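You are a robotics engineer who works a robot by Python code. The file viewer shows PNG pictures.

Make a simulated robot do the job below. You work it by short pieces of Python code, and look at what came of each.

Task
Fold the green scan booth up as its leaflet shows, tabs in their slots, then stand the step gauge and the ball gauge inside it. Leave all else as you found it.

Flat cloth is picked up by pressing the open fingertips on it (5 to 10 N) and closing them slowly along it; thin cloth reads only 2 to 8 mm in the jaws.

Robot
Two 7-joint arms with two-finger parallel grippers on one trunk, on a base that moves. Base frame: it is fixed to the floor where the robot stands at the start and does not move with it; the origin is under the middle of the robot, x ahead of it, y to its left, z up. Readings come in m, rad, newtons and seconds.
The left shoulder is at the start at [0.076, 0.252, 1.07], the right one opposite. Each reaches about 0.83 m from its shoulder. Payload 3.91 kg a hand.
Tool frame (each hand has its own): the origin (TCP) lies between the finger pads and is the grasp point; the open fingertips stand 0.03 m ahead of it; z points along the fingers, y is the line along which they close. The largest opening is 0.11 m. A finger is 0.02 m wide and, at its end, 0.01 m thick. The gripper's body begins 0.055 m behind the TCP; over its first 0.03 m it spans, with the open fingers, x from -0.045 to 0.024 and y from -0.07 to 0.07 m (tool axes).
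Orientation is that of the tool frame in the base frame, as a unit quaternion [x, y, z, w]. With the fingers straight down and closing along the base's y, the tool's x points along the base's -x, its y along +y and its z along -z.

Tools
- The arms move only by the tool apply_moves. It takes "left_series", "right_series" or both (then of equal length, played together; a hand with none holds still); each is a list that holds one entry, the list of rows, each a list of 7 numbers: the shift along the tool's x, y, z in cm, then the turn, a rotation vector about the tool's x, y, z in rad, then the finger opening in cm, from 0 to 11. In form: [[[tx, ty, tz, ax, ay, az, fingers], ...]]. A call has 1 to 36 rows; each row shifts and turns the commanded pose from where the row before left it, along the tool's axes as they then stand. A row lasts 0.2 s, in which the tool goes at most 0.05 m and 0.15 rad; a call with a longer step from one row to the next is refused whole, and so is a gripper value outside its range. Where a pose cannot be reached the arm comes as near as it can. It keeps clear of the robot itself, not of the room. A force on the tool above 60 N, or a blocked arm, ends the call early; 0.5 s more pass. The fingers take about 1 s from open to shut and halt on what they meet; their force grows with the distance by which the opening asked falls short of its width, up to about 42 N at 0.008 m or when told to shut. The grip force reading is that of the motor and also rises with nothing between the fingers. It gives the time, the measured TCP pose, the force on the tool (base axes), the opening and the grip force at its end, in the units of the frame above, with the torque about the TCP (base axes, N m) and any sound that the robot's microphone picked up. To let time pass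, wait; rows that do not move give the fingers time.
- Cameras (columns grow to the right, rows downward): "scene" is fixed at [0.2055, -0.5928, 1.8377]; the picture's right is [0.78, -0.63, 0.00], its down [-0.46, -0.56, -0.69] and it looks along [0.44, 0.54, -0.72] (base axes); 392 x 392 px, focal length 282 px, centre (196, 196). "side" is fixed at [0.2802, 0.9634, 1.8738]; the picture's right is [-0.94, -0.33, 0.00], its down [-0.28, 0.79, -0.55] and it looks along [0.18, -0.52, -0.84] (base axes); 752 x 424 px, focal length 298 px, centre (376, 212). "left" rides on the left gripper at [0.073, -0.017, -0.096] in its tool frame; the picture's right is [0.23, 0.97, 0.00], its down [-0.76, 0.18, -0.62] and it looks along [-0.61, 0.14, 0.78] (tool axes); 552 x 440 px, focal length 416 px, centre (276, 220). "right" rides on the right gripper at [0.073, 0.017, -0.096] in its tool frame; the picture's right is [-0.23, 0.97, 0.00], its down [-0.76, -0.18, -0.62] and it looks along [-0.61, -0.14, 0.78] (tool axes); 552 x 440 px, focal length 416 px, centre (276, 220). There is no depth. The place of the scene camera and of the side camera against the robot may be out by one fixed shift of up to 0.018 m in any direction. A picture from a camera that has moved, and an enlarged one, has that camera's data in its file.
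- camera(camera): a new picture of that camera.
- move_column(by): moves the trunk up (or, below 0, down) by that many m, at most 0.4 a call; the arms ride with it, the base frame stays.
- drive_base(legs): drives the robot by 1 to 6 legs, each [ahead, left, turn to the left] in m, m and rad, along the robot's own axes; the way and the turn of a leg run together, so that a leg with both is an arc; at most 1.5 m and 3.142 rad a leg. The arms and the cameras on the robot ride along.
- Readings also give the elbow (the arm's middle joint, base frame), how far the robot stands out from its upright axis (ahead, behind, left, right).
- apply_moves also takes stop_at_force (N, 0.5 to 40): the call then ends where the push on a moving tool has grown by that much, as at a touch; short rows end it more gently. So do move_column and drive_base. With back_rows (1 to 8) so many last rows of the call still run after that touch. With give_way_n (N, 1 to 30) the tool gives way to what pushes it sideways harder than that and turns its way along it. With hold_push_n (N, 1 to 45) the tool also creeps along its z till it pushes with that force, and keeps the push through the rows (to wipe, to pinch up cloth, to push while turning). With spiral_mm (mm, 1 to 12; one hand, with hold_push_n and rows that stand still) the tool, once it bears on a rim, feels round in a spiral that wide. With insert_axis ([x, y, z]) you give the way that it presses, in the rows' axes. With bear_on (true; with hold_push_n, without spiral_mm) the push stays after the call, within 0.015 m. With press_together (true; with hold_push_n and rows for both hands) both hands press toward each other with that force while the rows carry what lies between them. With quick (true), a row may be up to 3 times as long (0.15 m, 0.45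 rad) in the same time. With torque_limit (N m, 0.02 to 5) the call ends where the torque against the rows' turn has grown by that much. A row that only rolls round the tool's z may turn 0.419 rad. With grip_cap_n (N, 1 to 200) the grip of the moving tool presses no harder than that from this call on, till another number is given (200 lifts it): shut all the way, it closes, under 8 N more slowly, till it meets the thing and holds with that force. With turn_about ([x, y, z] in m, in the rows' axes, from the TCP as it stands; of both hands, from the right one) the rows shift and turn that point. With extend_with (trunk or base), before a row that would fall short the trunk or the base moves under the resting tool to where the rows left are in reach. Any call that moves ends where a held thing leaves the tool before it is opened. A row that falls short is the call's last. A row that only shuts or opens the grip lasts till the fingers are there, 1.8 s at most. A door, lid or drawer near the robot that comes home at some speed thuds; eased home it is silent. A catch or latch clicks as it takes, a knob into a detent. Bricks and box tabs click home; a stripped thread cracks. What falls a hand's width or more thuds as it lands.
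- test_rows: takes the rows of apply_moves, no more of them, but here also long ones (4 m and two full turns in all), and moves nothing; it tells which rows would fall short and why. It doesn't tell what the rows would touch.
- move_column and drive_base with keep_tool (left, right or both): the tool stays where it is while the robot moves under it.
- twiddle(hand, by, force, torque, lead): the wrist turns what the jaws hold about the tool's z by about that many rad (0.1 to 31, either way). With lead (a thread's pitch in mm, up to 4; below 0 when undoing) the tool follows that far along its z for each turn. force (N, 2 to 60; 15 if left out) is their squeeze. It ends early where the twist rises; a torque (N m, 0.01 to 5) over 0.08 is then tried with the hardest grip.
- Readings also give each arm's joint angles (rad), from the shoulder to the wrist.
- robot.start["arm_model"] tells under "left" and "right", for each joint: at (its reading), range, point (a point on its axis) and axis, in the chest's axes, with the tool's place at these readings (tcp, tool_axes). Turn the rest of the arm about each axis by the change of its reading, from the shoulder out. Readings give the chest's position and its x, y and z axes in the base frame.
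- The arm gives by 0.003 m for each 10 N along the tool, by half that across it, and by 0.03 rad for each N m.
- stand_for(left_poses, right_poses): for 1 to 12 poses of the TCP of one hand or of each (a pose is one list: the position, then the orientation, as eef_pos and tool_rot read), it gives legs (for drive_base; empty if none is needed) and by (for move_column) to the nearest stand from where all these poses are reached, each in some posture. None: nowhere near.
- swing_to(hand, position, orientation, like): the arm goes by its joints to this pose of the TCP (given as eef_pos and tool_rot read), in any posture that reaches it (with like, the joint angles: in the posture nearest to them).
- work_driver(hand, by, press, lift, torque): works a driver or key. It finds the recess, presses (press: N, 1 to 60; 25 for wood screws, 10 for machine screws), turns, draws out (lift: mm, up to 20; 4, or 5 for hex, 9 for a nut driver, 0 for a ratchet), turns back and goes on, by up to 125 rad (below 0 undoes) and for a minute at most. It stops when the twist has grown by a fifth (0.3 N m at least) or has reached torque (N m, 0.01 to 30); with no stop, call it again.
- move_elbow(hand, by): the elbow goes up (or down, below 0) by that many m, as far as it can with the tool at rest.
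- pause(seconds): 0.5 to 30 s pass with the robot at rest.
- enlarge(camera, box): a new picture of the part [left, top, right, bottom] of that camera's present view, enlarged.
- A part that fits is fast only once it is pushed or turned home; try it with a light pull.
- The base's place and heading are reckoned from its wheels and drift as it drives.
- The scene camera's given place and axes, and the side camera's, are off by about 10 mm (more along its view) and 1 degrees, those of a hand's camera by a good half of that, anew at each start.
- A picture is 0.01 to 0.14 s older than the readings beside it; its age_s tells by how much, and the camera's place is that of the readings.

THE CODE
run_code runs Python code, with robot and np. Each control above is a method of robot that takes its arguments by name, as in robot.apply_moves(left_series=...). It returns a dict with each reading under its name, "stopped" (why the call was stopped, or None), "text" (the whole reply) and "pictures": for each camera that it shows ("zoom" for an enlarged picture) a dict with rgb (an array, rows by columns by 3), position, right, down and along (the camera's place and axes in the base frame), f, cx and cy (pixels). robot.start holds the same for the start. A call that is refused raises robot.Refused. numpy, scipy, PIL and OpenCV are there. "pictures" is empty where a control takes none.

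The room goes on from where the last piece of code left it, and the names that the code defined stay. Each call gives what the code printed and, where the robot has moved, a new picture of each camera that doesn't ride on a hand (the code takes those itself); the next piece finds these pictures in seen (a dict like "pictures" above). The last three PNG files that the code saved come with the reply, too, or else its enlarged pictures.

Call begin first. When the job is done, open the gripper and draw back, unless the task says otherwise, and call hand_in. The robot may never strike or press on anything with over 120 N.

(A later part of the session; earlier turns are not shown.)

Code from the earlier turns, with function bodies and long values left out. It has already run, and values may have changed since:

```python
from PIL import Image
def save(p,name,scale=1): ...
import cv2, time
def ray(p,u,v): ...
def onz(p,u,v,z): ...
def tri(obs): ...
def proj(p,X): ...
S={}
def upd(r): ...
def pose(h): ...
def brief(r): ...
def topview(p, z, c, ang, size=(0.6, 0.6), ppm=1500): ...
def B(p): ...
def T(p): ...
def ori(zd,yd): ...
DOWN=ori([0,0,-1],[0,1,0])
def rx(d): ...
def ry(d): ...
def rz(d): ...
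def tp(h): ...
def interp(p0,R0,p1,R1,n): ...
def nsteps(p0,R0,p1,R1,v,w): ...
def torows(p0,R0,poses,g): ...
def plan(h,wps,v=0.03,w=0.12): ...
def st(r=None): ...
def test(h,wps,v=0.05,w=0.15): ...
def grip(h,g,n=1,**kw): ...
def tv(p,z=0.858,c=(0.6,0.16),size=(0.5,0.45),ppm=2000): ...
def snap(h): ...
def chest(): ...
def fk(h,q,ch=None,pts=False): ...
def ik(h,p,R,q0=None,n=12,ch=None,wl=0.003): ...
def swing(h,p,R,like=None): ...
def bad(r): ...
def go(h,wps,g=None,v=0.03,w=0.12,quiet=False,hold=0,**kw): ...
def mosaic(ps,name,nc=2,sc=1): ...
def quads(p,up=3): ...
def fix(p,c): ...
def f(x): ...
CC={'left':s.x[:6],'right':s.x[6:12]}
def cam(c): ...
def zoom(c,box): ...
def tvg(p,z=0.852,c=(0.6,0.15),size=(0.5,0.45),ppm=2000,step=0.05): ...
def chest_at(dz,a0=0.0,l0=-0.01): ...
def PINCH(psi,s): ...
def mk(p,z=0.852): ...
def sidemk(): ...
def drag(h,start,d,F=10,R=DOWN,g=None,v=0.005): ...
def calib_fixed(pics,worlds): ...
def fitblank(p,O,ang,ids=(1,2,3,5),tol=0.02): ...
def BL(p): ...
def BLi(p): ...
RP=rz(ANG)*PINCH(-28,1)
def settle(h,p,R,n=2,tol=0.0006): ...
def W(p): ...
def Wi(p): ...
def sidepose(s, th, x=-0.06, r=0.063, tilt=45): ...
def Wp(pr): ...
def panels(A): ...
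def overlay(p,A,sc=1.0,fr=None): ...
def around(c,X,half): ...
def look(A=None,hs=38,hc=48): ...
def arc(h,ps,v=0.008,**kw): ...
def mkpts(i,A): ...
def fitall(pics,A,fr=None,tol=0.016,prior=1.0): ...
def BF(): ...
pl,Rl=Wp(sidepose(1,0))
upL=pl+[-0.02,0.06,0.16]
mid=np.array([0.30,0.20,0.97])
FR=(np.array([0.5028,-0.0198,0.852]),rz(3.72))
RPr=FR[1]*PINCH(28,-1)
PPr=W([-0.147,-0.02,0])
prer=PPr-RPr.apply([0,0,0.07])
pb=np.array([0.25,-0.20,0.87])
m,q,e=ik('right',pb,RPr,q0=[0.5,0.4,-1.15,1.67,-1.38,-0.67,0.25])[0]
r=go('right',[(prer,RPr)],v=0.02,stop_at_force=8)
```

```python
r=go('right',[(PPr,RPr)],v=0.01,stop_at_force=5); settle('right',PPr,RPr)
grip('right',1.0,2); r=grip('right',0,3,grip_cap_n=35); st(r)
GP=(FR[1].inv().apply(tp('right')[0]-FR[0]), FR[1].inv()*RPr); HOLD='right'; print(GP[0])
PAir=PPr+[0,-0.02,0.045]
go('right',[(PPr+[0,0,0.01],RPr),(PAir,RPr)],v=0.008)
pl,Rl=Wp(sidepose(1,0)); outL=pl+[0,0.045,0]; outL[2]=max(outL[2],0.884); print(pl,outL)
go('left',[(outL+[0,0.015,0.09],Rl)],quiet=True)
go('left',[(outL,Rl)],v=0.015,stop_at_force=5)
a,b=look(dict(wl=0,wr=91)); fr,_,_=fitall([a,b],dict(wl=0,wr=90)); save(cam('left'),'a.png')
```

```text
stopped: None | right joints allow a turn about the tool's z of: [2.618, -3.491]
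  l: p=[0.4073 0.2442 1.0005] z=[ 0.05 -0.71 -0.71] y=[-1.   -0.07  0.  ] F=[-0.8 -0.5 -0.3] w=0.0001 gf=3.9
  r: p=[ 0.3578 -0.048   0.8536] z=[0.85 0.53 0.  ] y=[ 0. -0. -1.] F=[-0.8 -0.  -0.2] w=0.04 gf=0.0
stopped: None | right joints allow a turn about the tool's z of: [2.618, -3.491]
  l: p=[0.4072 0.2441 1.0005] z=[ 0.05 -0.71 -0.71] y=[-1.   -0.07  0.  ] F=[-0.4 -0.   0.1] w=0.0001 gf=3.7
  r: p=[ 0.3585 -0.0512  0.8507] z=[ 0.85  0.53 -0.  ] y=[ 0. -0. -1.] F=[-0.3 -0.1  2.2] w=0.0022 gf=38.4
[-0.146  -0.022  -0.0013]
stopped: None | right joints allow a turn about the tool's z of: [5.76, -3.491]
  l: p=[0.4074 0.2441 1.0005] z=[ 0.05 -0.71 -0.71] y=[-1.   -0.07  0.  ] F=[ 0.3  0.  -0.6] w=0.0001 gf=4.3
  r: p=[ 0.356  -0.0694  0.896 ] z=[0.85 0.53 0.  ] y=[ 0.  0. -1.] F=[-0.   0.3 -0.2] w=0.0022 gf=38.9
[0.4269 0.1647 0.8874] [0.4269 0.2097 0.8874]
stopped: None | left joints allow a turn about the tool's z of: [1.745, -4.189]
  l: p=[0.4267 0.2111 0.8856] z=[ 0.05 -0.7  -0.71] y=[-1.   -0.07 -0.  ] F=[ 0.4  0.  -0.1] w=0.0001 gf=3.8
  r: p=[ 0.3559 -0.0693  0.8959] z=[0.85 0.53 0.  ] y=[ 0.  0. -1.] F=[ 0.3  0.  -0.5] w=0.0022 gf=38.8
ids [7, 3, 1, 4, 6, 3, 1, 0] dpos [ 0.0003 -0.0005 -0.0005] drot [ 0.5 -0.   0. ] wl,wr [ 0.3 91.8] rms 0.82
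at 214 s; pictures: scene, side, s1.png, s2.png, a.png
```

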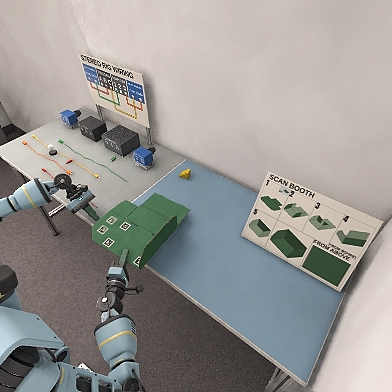

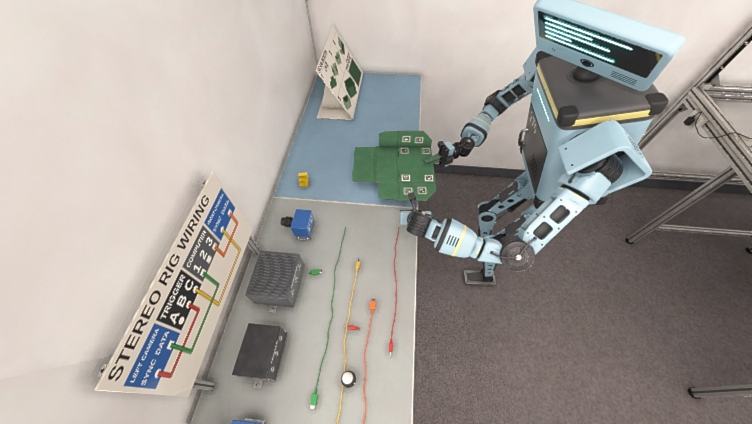

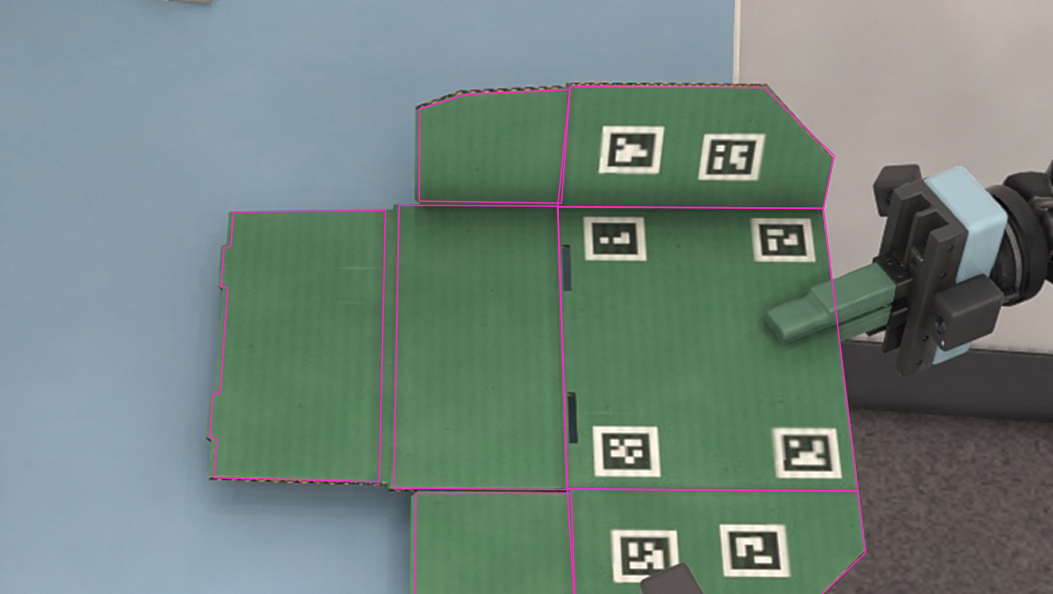

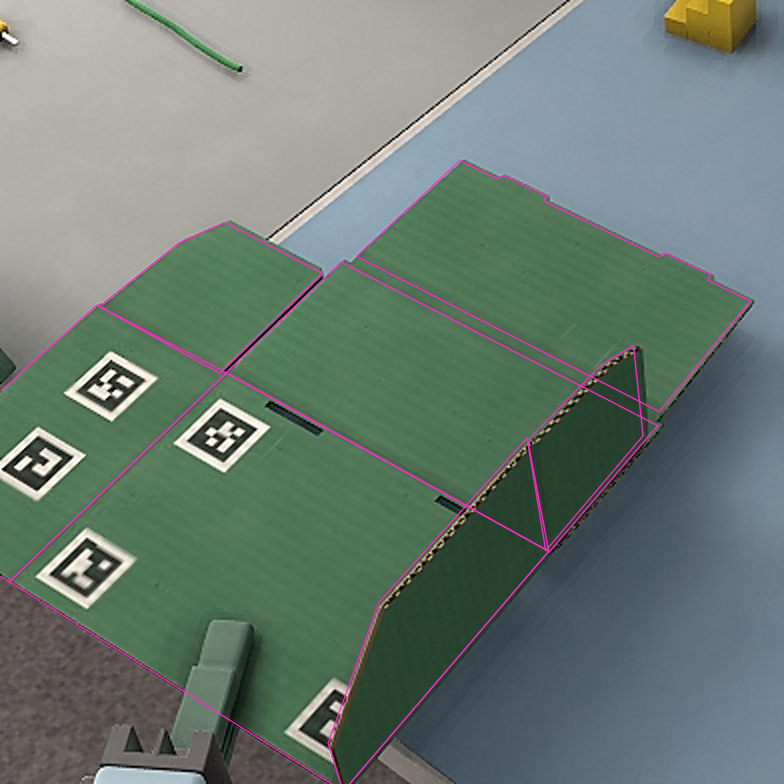

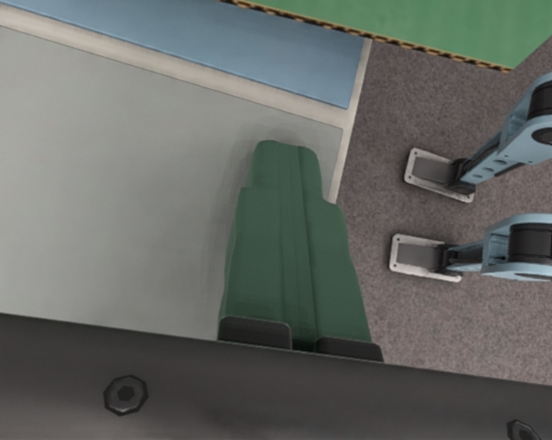

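```python
pin=pl.copy();pin[2]=0.8855
go('left',[(pin,Rl)],v=0.008,stop_at_force=5,quiet=True)
r=arc('left',[sidepose(1,t) for t in range(5,126,5)]+[sidepose(1,126)],stop_at_force=8,hold=3)
def wback(h,s,t0):
    return arc(h,[sidepose(s,t) for t in range(t0,76,-5)]+[(sidepose(s,80)[0]+[0,s*0.03,0],sidepose(s,50)[1])],hold=2,quiet=True)
wback('left',1,120)
a,b=look(); fr,wl,wr=fitall([a,b],dict(wl=85,wr=90)); save(cam('left'),'a.png')
```

```text
stopped: None | left joints allow a turn about the tool's z of: [2.094, -4.189]
  l: p=[0.4341 0.0578 0.9614] z=[ 0.04 -0.7  -0.71] y=[-1.   -0.06  0.  ] F=[-0.2  2.3  0.3] w=0.0001 gf=4.4
  r: p=[ 0.3539 -0.07    0.8958] z=[ 0.85  0.52 -0.  ] y=[ 0. -0. -1.] F=[-0.4 -2.8 -1.2] w=0.0022 gf=37.8
ids [4, 6] dpos [ 0.0024 -0.0004 -0.0001] drot [ 0.  -0.3  0. ] wl,wr [85.  91.9] rms 0.79
at 228 s; pictures: scene, side, s1.png, s2.png, a.png
```

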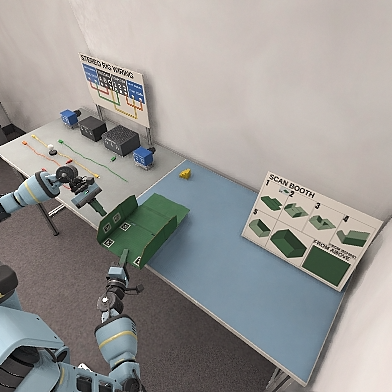

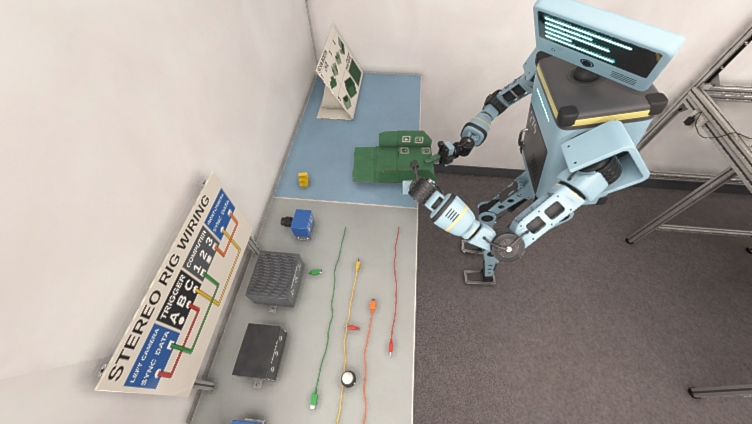

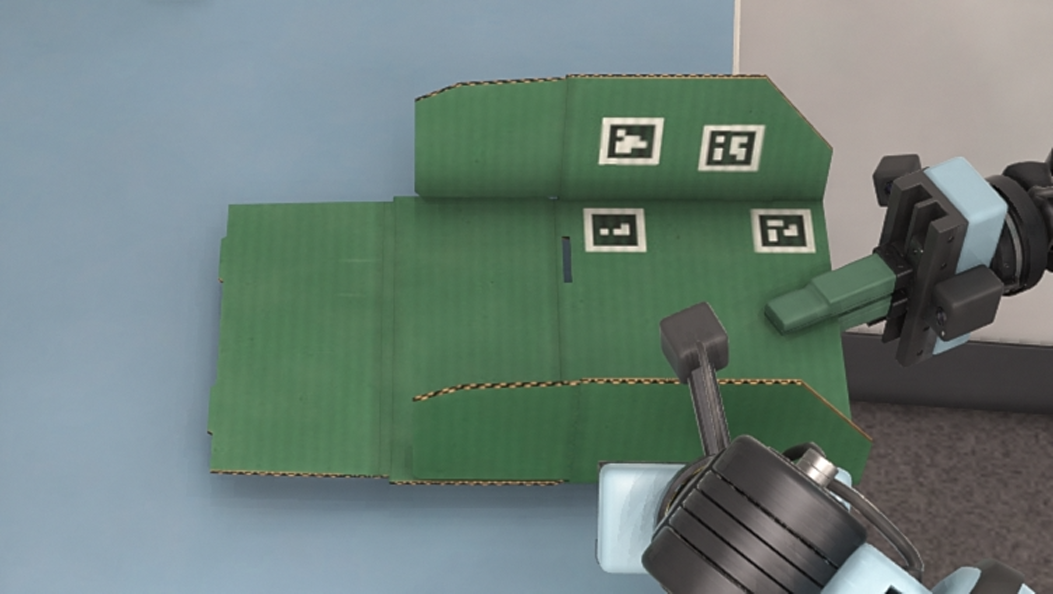

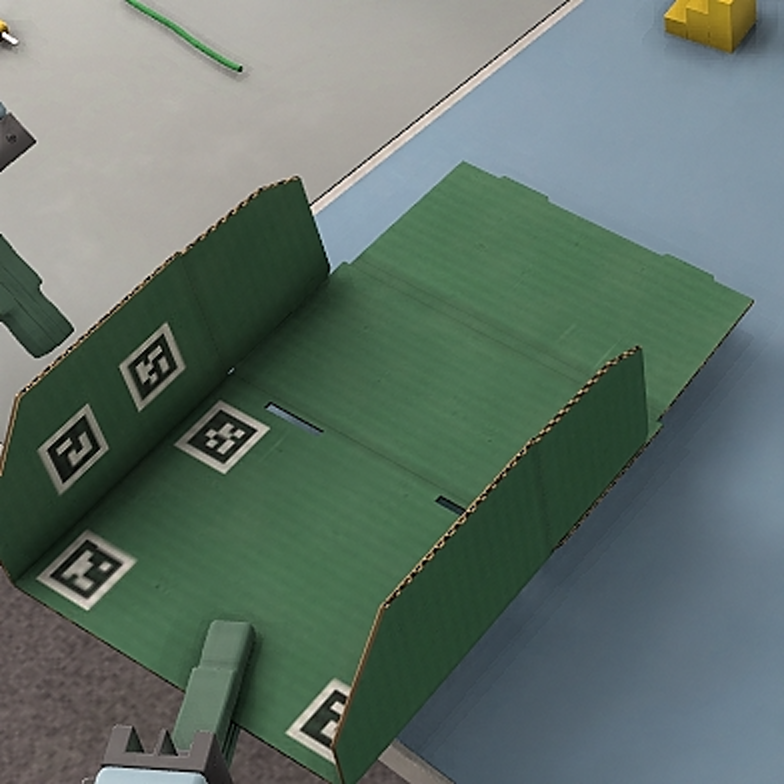

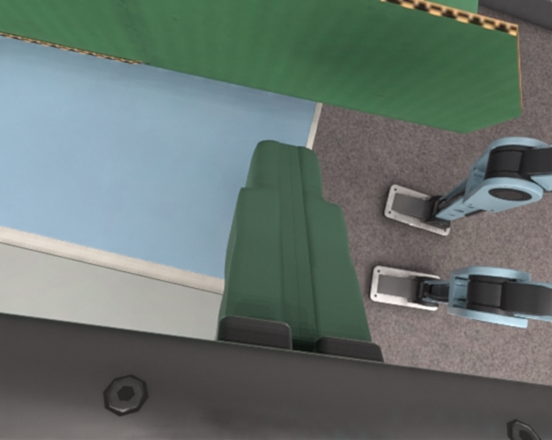

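```python
import inspect
def quads(p,up=3):
    im=cv2.resize(p['rgb'],None,fx=up,fy=up,interpolation=cv2.INTER_CUBIC).astype(float);out=[]
    for thr in (175,140,110):
        w=((im[...,0]>thr)&(im[...,0]>0.8*im[...,1])&(im[...,2]>0.75*thr)&(im[...,2]-im[...,0]<25)).astype('u1')
        cs,hi=cv2.findContours(w,cv2.RETR_CCOMP,cv2.CHAIN_APPROX_NONE)
        for c,hh in zip(cs,hi[0] if hi is not None else []):
            a=cv2.contourArea(c)
            if a<150*up*up or a>15000*up*up or hh[3]!=-1 or hh[2]==-1: continue
            ap=cv2.approxPolyDP(c,0.04*cv2.arcLength(c,True),True)
            if len(ap)!=4 or abs(cv2.contourArea(ap)/a-1)>0.12: continue
            c=c[:,0].astype(float);ap=ap[:,0].astype(float)
            if c.min()<2 or c[:,0].max()>w.shape[1]-3 or c[:,1].max()>w.shape[0]-3: continue
            Ls=[];res=0
            for k in range(4):
                a0,a1=ap[k],ap[(k+1)%4];d=a1-a0;n=np.linalg.norm(d);d/=n
                t=(c-a0)@d/n;e=(c-a0)@[-d[1],d[0]];s=c[(t>.15)&(t<.85)&(abs(e)<0.12*n)]
                if len(s)<5: res=99;break
                m=s.mean(0);vv=np.linalg.svd(s-m,full_matrices=False)[2][1];Ls.append(np.r_[vv,-vv@m]);res=max(res,np.std((s-m)@vv))
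            if res>0.5*up: continue
            q=np.array([np.cross(Ls[k-1],Ls[k]) for k in range(4)]);q=q/q[:,2:]
            ce=np.cross(np.cross(q[0],q[2]),np.cross(q[1],q[3]));ce/=ce[2];ce=(ce[:2]+.5)/up
            if not any(np.linalg.norm(ce-o[0])<5 for o in out): out.append((ce,(q[:,:2]+.5)/up))
    return out
fr,wl,wr=fitall([a,b],dict(wl=85,wr=90))
```

```text
ids [4, 6, 5, 2, 3, 7, 0] dpos [ 0.0023 -0.0017 -0.0014] drot [-0.1 -0.2 -0. ] wl,wr [85.9 92. ] rms 1.01
at 228 s; pictures: none, as the robot has not moved
```

```python
r=arc('left',[sidepose(1,t) for t in range(80,131,5)]+[sidepose(1,130.5)],stop_at_force=8,hold=3)
wback('left',1,125)
p,R=tp('left'); go('left',[(p+[0,0.03,0.09],R)],quiet=True)
a,b=look(); c=cam('left'); fr,wl,wr=fitall([a,b,c],dict(wl=88,wr=91)); save(c,'a.png')
```

```text
stopped: None | left joints allow a turn about the tool's z of: [2.094, -4.189]
  l: p=[0.4335 0.0563 0.9585] z=[ 0.05 -0.71 -0.71] y=[-1.   -0.07 -0.  ] F=[0.2 2.3 2.3] w=0.0001 gf=4.0
  r: p=[ 0.3539 -0.0693  0.8964] z=[ 0.85  0.52 -0.  ] y=[-0. -0. -1.] F=[-0.2 -2.1 -1.7] w=0.0022 gf=38.9
ids [4, 6, 5, 2, 0] dpos [ 0.0021 -0.0015 -0.0012] drot [ 0.1 -0.1  0.1] wl,wr [93.1 92.2] rms 0.85
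at 237 s; pictures: scene, side, s1.png, s2.png, a.png
```

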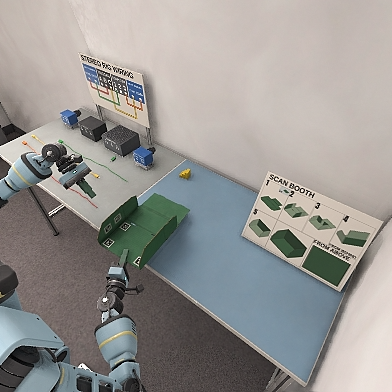

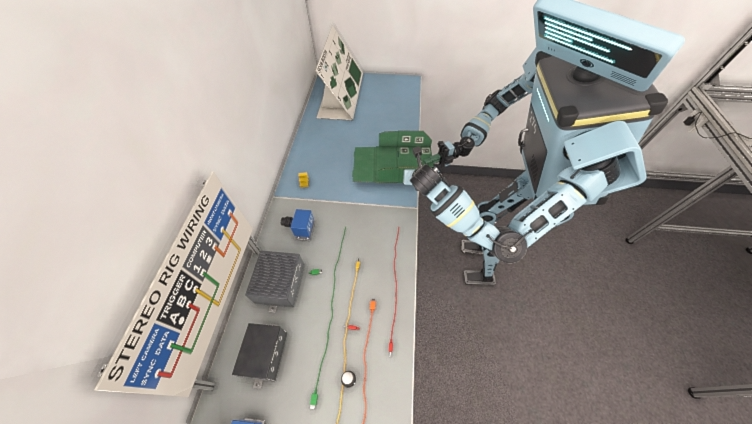

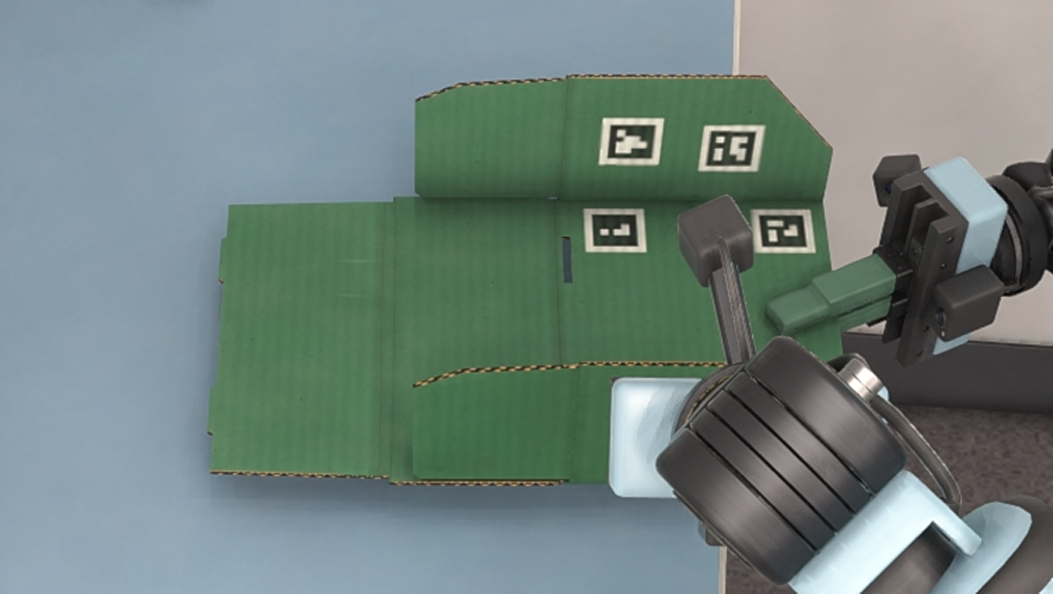

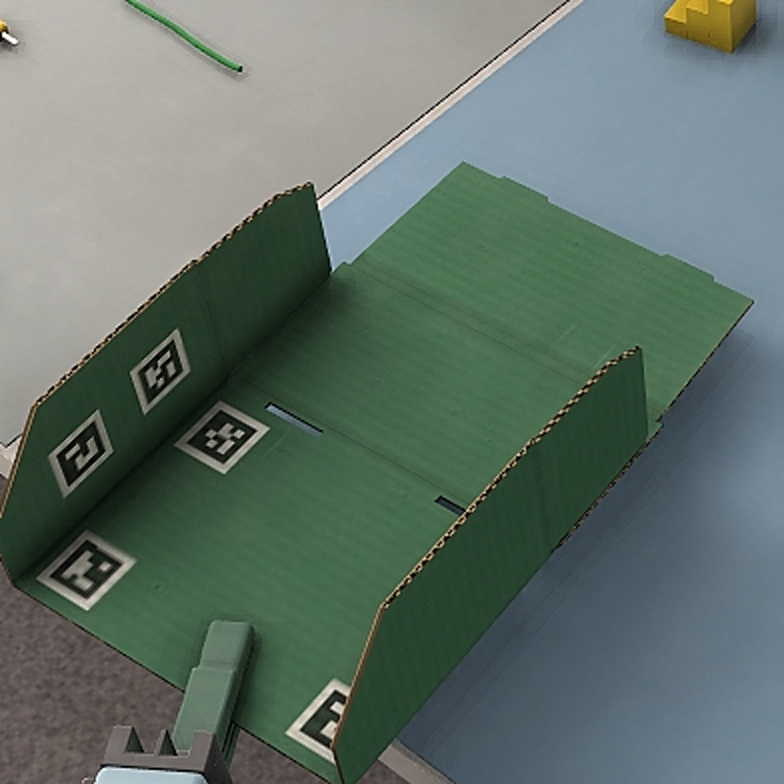

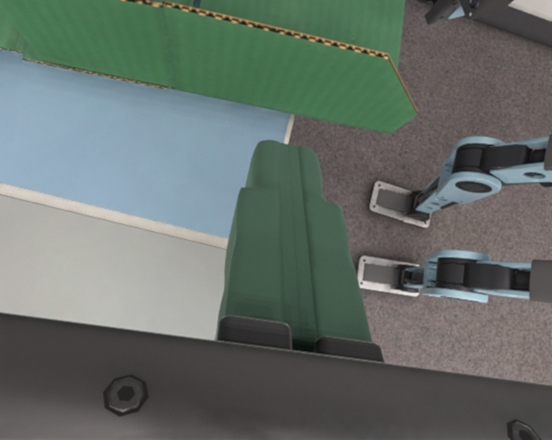

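```python
go('left',[([0.40,0.30,1.12],rz(110)*DOWN)],g=4)
print(S['left_joint angles'])
RA=rz(35)*GP[1]; PA=np.array([0.345,-0.04,0.897])
test('right',[(PA,RA)])
go('right',[(PA,RA)],v=0.008,w=0.04); print(S['right_joint angles'])
r=upd(robot.move_column(by=-0.07,keep_tool='right')); st(r)
r=upd(robot.drive_base(legs=[[0.05,0,0]],keep_tool='right')); st(r)
print(S['right_joint angles'],S['left_joint angles'],T(S['chest position']))
a,b=look(dict(wl=93,wr=92)); fr,wl,wr=fitall([a,b],dict(wl=92,wr=92))
```

```text
stopped: None | left joints allow a turn about the tool's z of: [2.443, -3.491]
  l: p=[0.402  0.2996 1.1174] z=[-0.01 -0.   -1.  ] y=[-0.94 -0.34  0.01] F=[-0.   1.1 -0.1] w=0.04 gf=0.0
  r: p=[ 0.3544 -0.0694  0.8956] z=[0.85 0.53 0.  ] y=[ 0. -0. -1.] F=[-0.5 -0.3 -0.9] w=0.0022 gf=39.1
[1.621, 0.86, -1.051, 1.665, -1.669, 1.948, -0.471]
every row is in reach
stopped: None | right joints allow a turn about the tool's z of: [1.745, -4.887]
  l: p=[0.3995 0.2991 1.1183] z=[-0.01 -0.   -1.  ] y=[-0.94 -0.34  0.01] F=[-0.3  0.2 -0.2] w=0.04 gf=0.1
  r: p=[ 0.3471 -0.0379  0.8965] z=[0.46 0.89 0.  ] y=[-0.  0. -1.] F=[-0.4  0.2  0. ] w=0.0022 gf=39.2
[1.03, 0.684, -1.585, 1.7, -2.093, -0.405, 1.395]
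stopped: None | 
  l: p=[0.401  0.2986 1.0488] z=[-0. -0. -1.] y=[-0.94 -0.34  0.01] F=[-0.4  0.5 -0.6] w=0.04 gf=0.0
  r: p=[ 0.3468 -0.0385  0.8968] z=[0.46 0.89 0.01] y=[ 0.  0. -1.] F=[ 0.  -0.2 -0.9] w=0.0022 gf=38.4
stopped: None | 
  l: p=[0.4487 0.2992 1.0484] z=[-0. -0. -1.] y=[-0.94 -0.34  0.01] F=[0.7 0.4 0.5] w=0.04 gf=0.1
  r: p=[ 0.3466 -0.0391  0.8973] z=[0.46 0.89 0.01] y=[ 0.  0. -1.] F=[0.1 0.3 0.5] w=0.0022 gf=38.7
[0.642, 0.716, -0.913, 2.157, -2.018, 0.096, 1.035] [1.742, 0.902, -0.939, 1.799, -1.642, 2.011, -0.394] [-0.0013 -0.0145  1.1607]
ids [6, 4, 7, 0] dpos [ 0.0014 -0.0013 -0.0009] drot [-0.  -0.3  0. ] wl,wr [92.  91.7] rms 1.26
at 246 s; pictures: scene, side, s1.png, s2.png
```

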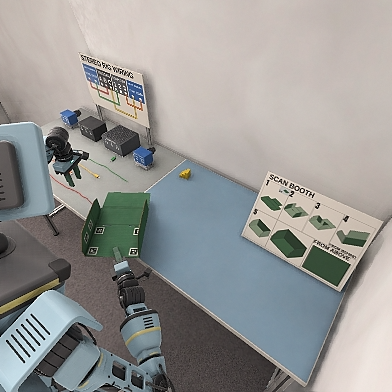

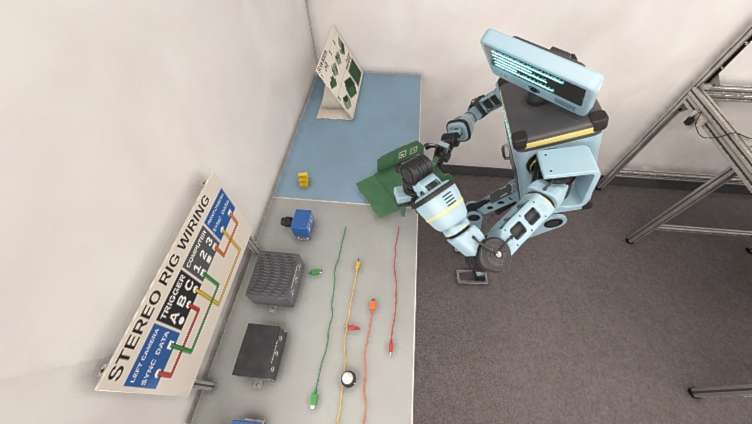

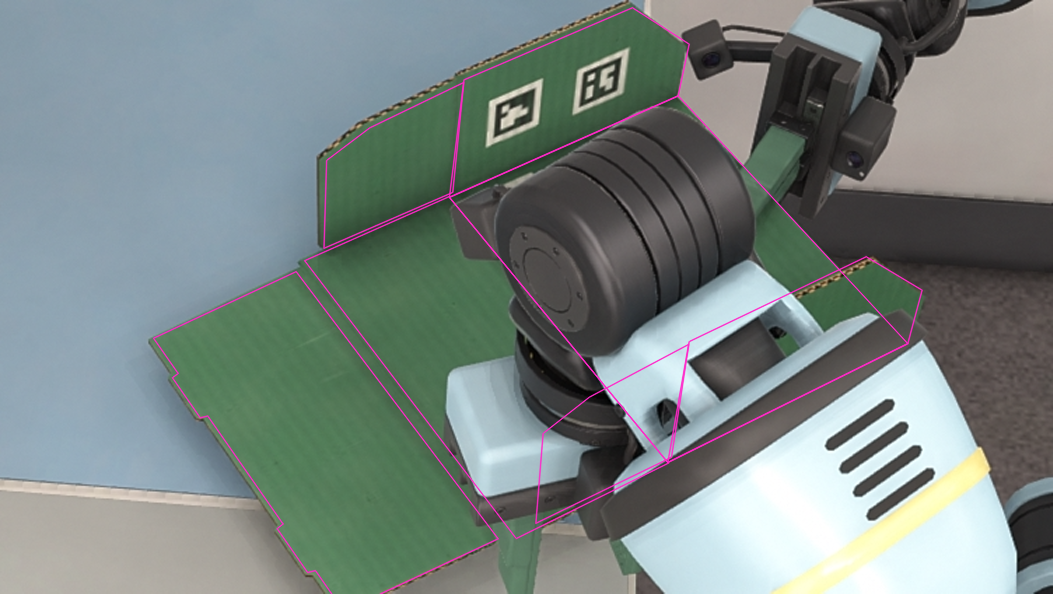

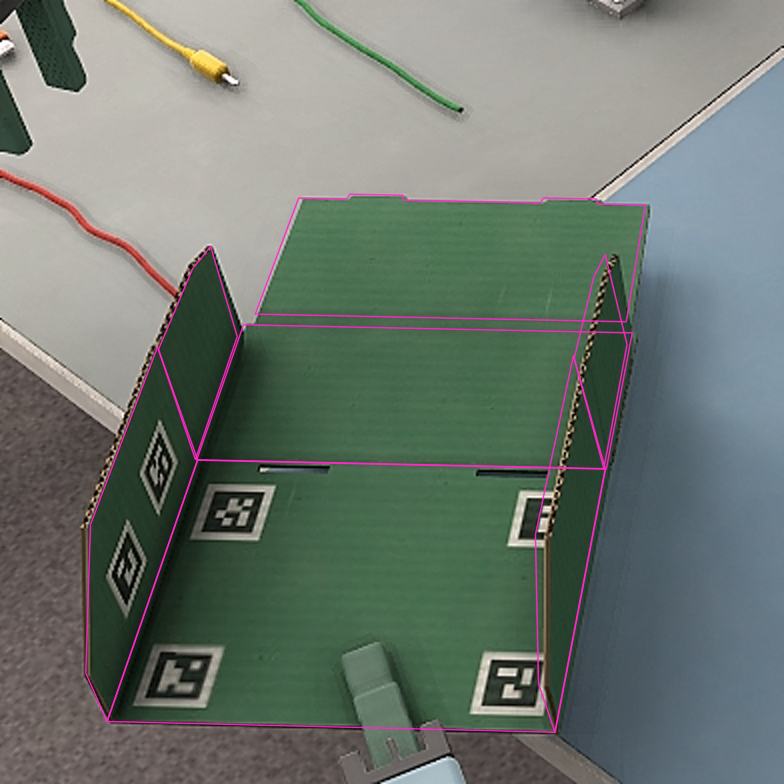

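```python
r=upd(robot.move_elbow(hand='left',by=0.12)); st(r); print(S['left_joint angles'],T(S['left_elbow']))
def earpose(s,e,r=0.055,zt=0.025,dy=0.0):
    d=rz(-s*e).apply([1,0,0]);c=np.array([-0.002,s*0.1065+dy,zt+0.03])
    return c+r*d, rz(180-e if s>0 else e)*DOWN
def lift(pr,dz): return (pr[0]+[0,0,dz],pr[1])
test('left',[Wp(lift(earpose(1,0),0.09))]+[Wp(earpose(1,e)) for e in (0,45,90,132)]+[Wp(lift(earpose(1,90),0.09)),Wp(lift(earpose(-1,0),0.09))]+[Wp(earpose(-1,e)) for e in (0,45,90,132)])
```

```text
stopped: None | 
  l: p=[0.4501 0.2995 1.0483] z=[-0. -0. -1.] y=[-0.94 -0.34  0.01] F=[0.5 0.2 0.5] w=0.04 gf=0.1
  r: p=[ 0.3474 -0.0387  0.8965] z=[0.46 0.89 0.01] y=[ 0.    0.01 -1.  ] F=[-0.5  0.5 -1.2] w=0.0022 gf=38.7
[2.388, 0.981, -1.815, 1.799, -1.347, 1.593, -0.428] [0.2147 0.5001 1.2234]
every row is in reach
at 248 s; pictures: scene, side
```

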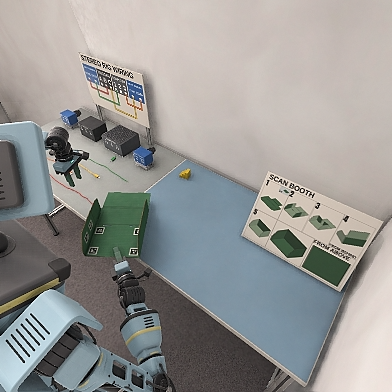

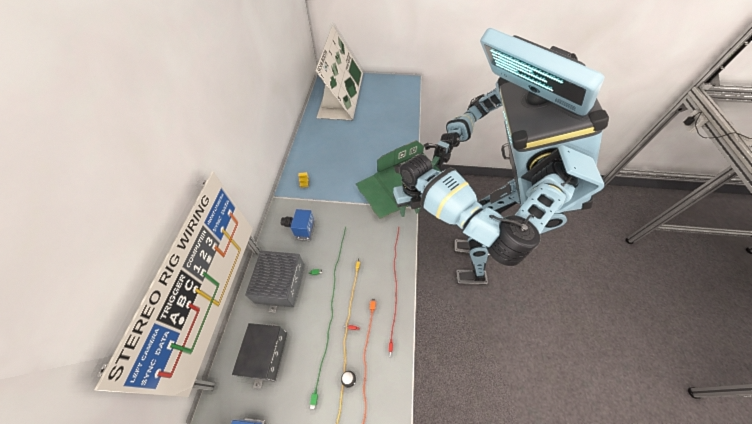

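```python
r=go('left',[Wp(lift(earpose(1,0),0.10))],g=3); settle('left',*Wp(lift(earpose(1,0),0.10)))
c=cam('left'); a,b=look(dict(wl=92,wr=92)); fr,wl,wr=fitall([c],dict(wl=92,wr=92)); fitall([a,b,c],dict(wl=92,wr=92))
Image.fromarray(overlay(c,dict(wl=92,wr=92),1.6)).save('a.png')
```

```text
stopped: None | left joints allow a turn about the tool's z of: [4.712, -1.396]
  l: p=[0.439  0.1794 1.0547] z=[ 0.  0. -1.] y=[ 0.57 -0.82 -0.  ] F=[0.4 0.5 0.4] w=0.0298 gf=0.1
  r: p=[ 0.3474 -0.0388  0.8966] z=[0.46 0.89 0.01] y=[ 0.    0.01 -1.  ] F=[ 0.7  0.4 -0.1] w=0.0022 gf=38.2
ids [4, 2] dpos [-0.0012 -0.0051 -0.0023] drot [ 0.6 -0.1 -0. ] wl,wr [92. 92.] rms 0.88
ids [4, 2] dpos [-0.0012 -0.0051 -0.0023] drot [ 0.6 -0.1 -0. ] wl,wr [92. 92.] rms 0.88
at 252 s; pictures: scene, side, s1.png, s2.png, a.png
```

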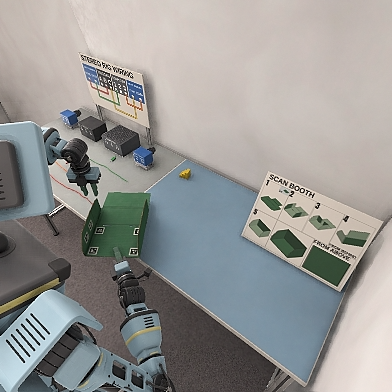

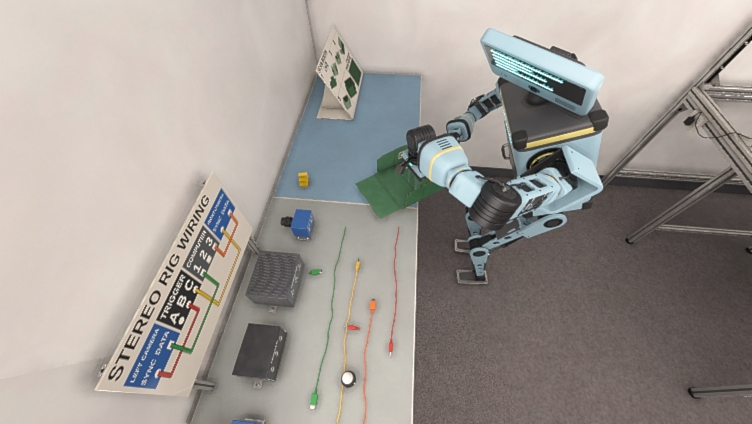

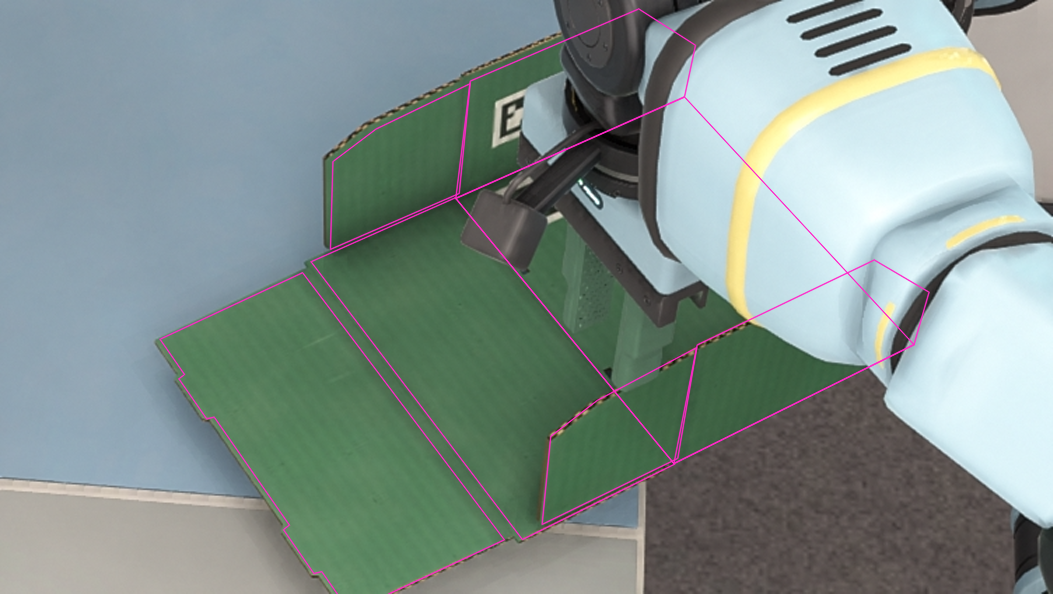

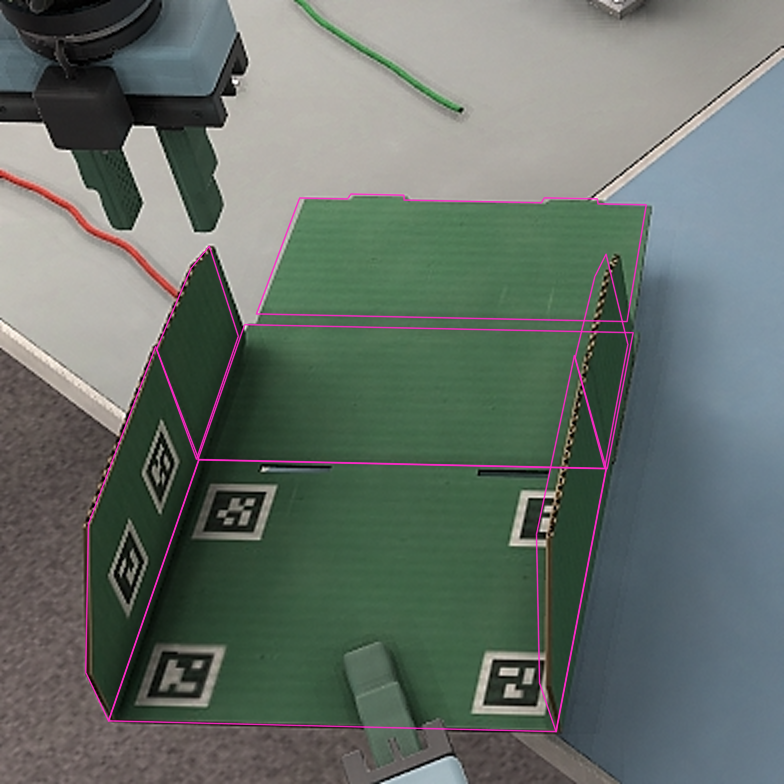

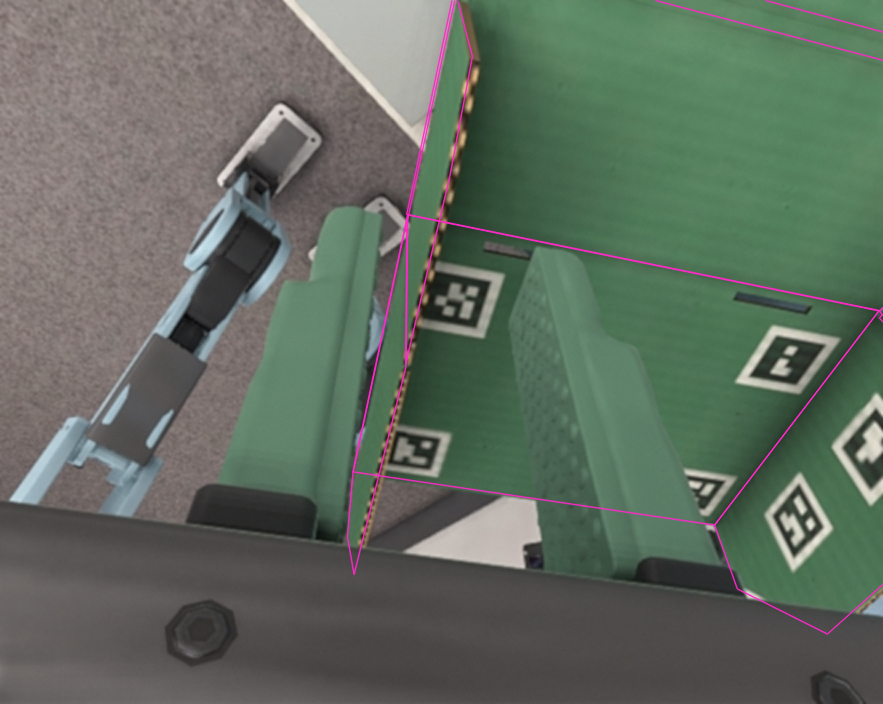

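```python
FRZ=BF()
def Wf(pr): return (FRZ[0]+FRZ[1].apply(pr[0]),FRZ[1]*pr[1])
r=go('left',[Wf(earpose(1,0,dy=-0.002))],v=0.01,stop_at_force=4); settle('left',*Wf(earpose(1,0,dy=-0.002)))
st(grip('left',0.6,4))
c0=cam('left')
r=go('left',[Wf(earpose(1,e,dy=-0.002)) for e in range(5,71,5)],stop_at_force=8,hold=2); print(S['left_wrist_torque'])
c=cam('left'); a,b=look(dict(wl=92,wr=92,el=65))
mosaic([c0,c],'a.png')
```

```text
stopped: None | left joints allow a turn about the tool's z of: [4.712, -1.222]
  l: p=[0.4385 0.1768 0.9528] z=[ 0.    0.01 -1.  ] y=[ 0.57 -0.82 -0.  ] F=[-0.   0.2 -0.7] w=0.0298 gf=0.1
  r: p=[ 0.3473 -0.0388  0.8966] z=[0.46 0.89 0.01] y=[ 0.    0.01 -1.  ] F=[-0.4 -0.3 -1. ] w=0.0022 gf=38.6
stopped: None | left joints allow a turn about the tool's z of: [4.712, -1.396]
  l: p=[0.4386 0.177  0.9543] z=[ 0. -0. -1.] y=[ 0.56 -0.83  0.  ] F=[ 0.6 -0.9  0.6] w=0.0056 gf=0.1
  r: p=[ 0.3473 -0.0388  0.8966] z=[0.46 0.89 0.01] y=[ 0.  0. -1.] F=[-1.4 -0.2 -0.5] w=0.0022 gf=39.3
stopped: None | left joints allow a turn about the tool's z of: [3.491, -2.443]
  l: p=[0.4384 0.1139 0.9546] z=[ 0.01  0.01 -1.  ] y=[-0.58 -0.82 -0.01] F=[ 0.4  1.3 -0.9] w=0.0057 gf=0.8
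  r: p=[ 0.3473 -0.0392  0.8966] z=[0.46 0.89 0.01] y=[ 0.    0.01 -1.  ] F=[-0.5 -1.  -0.3] w=0.0022 gf=38.4
[-0.02, -0.01, 0.0]
at 262 s; pictures: scene, side, s1.png, s2.png, a.png
```

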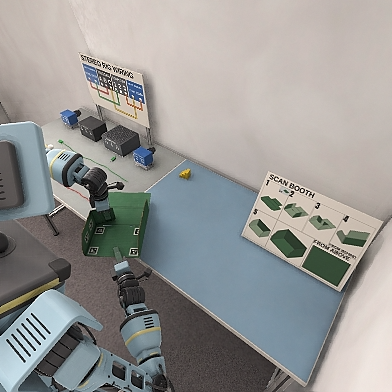

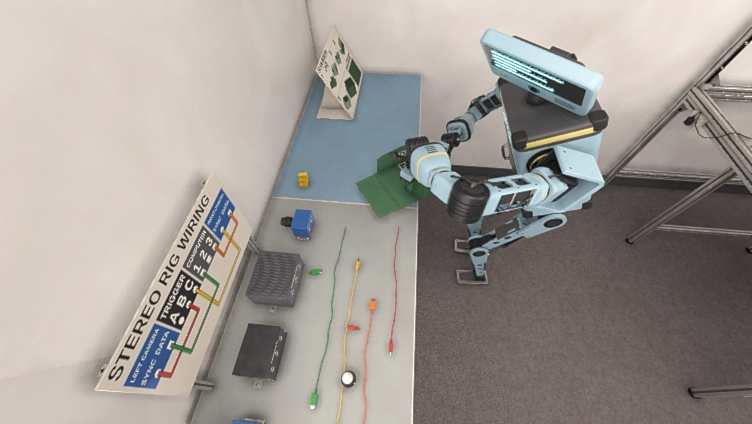

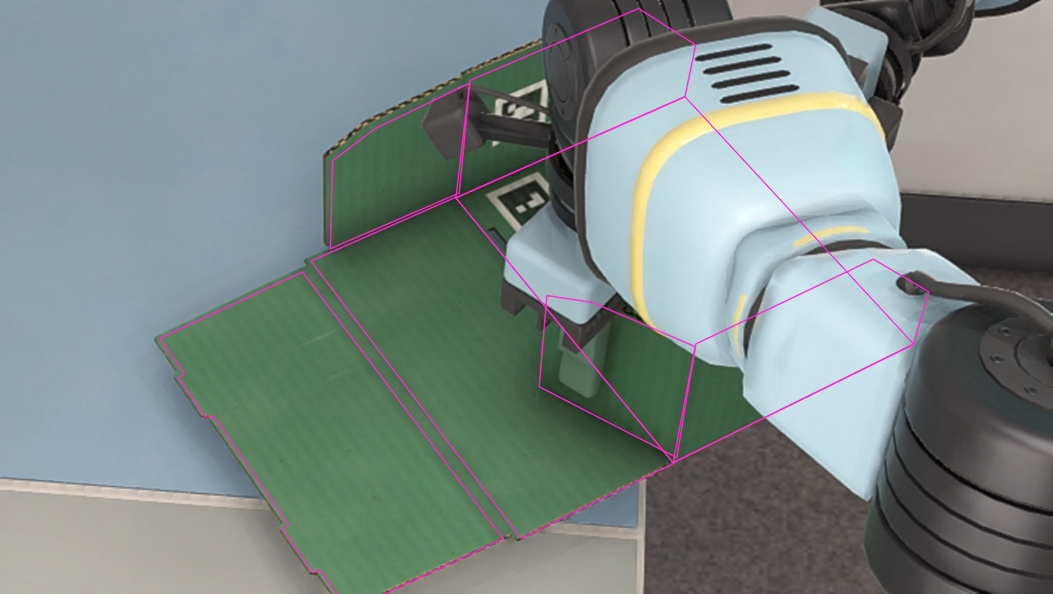

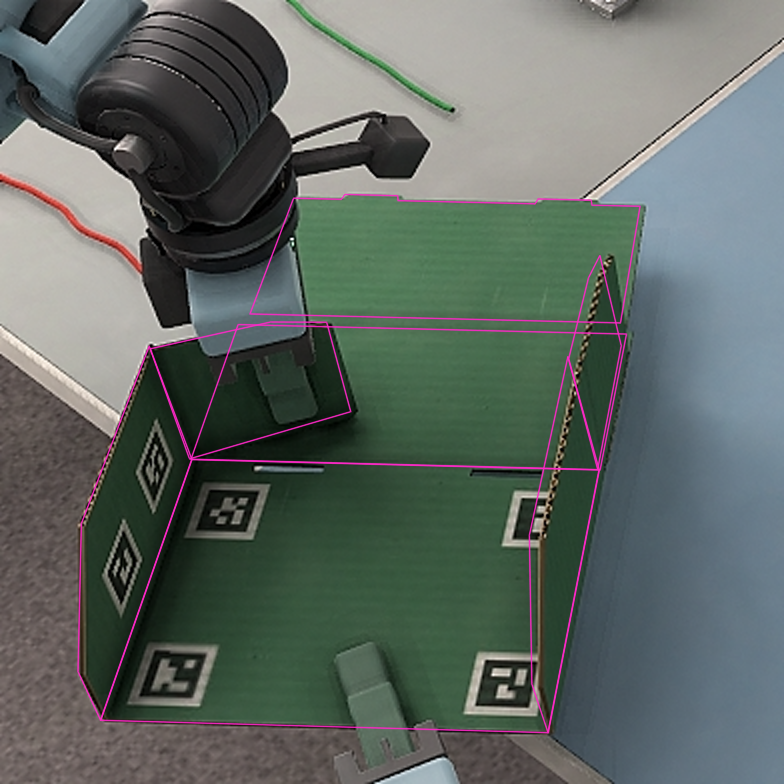

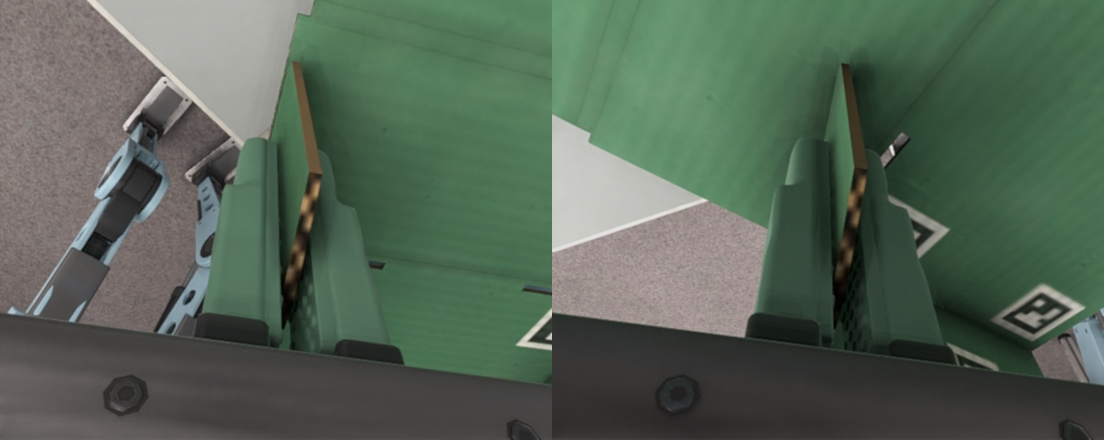

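```python
r=go('left',[Wf(earpose(1,e,dy=-0.002)) for e in list(range(75,121,5))+[122]],stop_at_force=8,hold=2); print(S['left_wrist_torque'])
c0=cam('left')
r=go('left',[Wf(earpose(1,e,dy=-0.002)) for e in range(118,81,-6)],quiet=True)
grip('left',3,3)
go('left',[Wf(lift(earpose(1,82,dy=-0.002),0.10))],v=0.02)
c=cam('left'); a,b=look(dict(wl=92,wr=92,el=82))
mosaic([c0,overlay(c,dict(wl=92,wr=92,el=82))],'a.png',sc=1.3)
```

```text
stopped: None | left joints allow a turn about the tool's z of: [2.793, -3.142]
  l: p=[0.3965 0.0934 0.9528] z=[ 0.    0.01 -1.  ] y=[-1.   -0.04 -0.01] F=[ 0.6 -0.9 -0.2] w=0.0057 gf=0.3
  r: p=[ 0.347  -0.0386  0.8965] z=[0.46 0.89 0.  ] y=[ 0.  0. -1.] F=[-1.7  0.2  0. ] w=0.0022 gf=38.6
[-0.01, -0.01, 0.03]
stopped: None | left joints allow a turn about the tool's z of: [3.316, -2.967]
  l: p=[0.4303 0.105  1.0533] z=[ 0.    0.01 -1.  ] y=[-0.74 -0.67 -0.01] F=[ 0.6 -1.1 -0.5] w=0.0296 gf=0.0
  r: p=[ 0.3473 -0.0389  0.8966] z=[0.46 0.89 0.01] y=[ 0.  0. -1.] F=[ 0.6 -0.4 -1.2] w=0.0022 gf=38.3
at 269 s; pictures: scene, side, s1.png, s2.png, a.png
```

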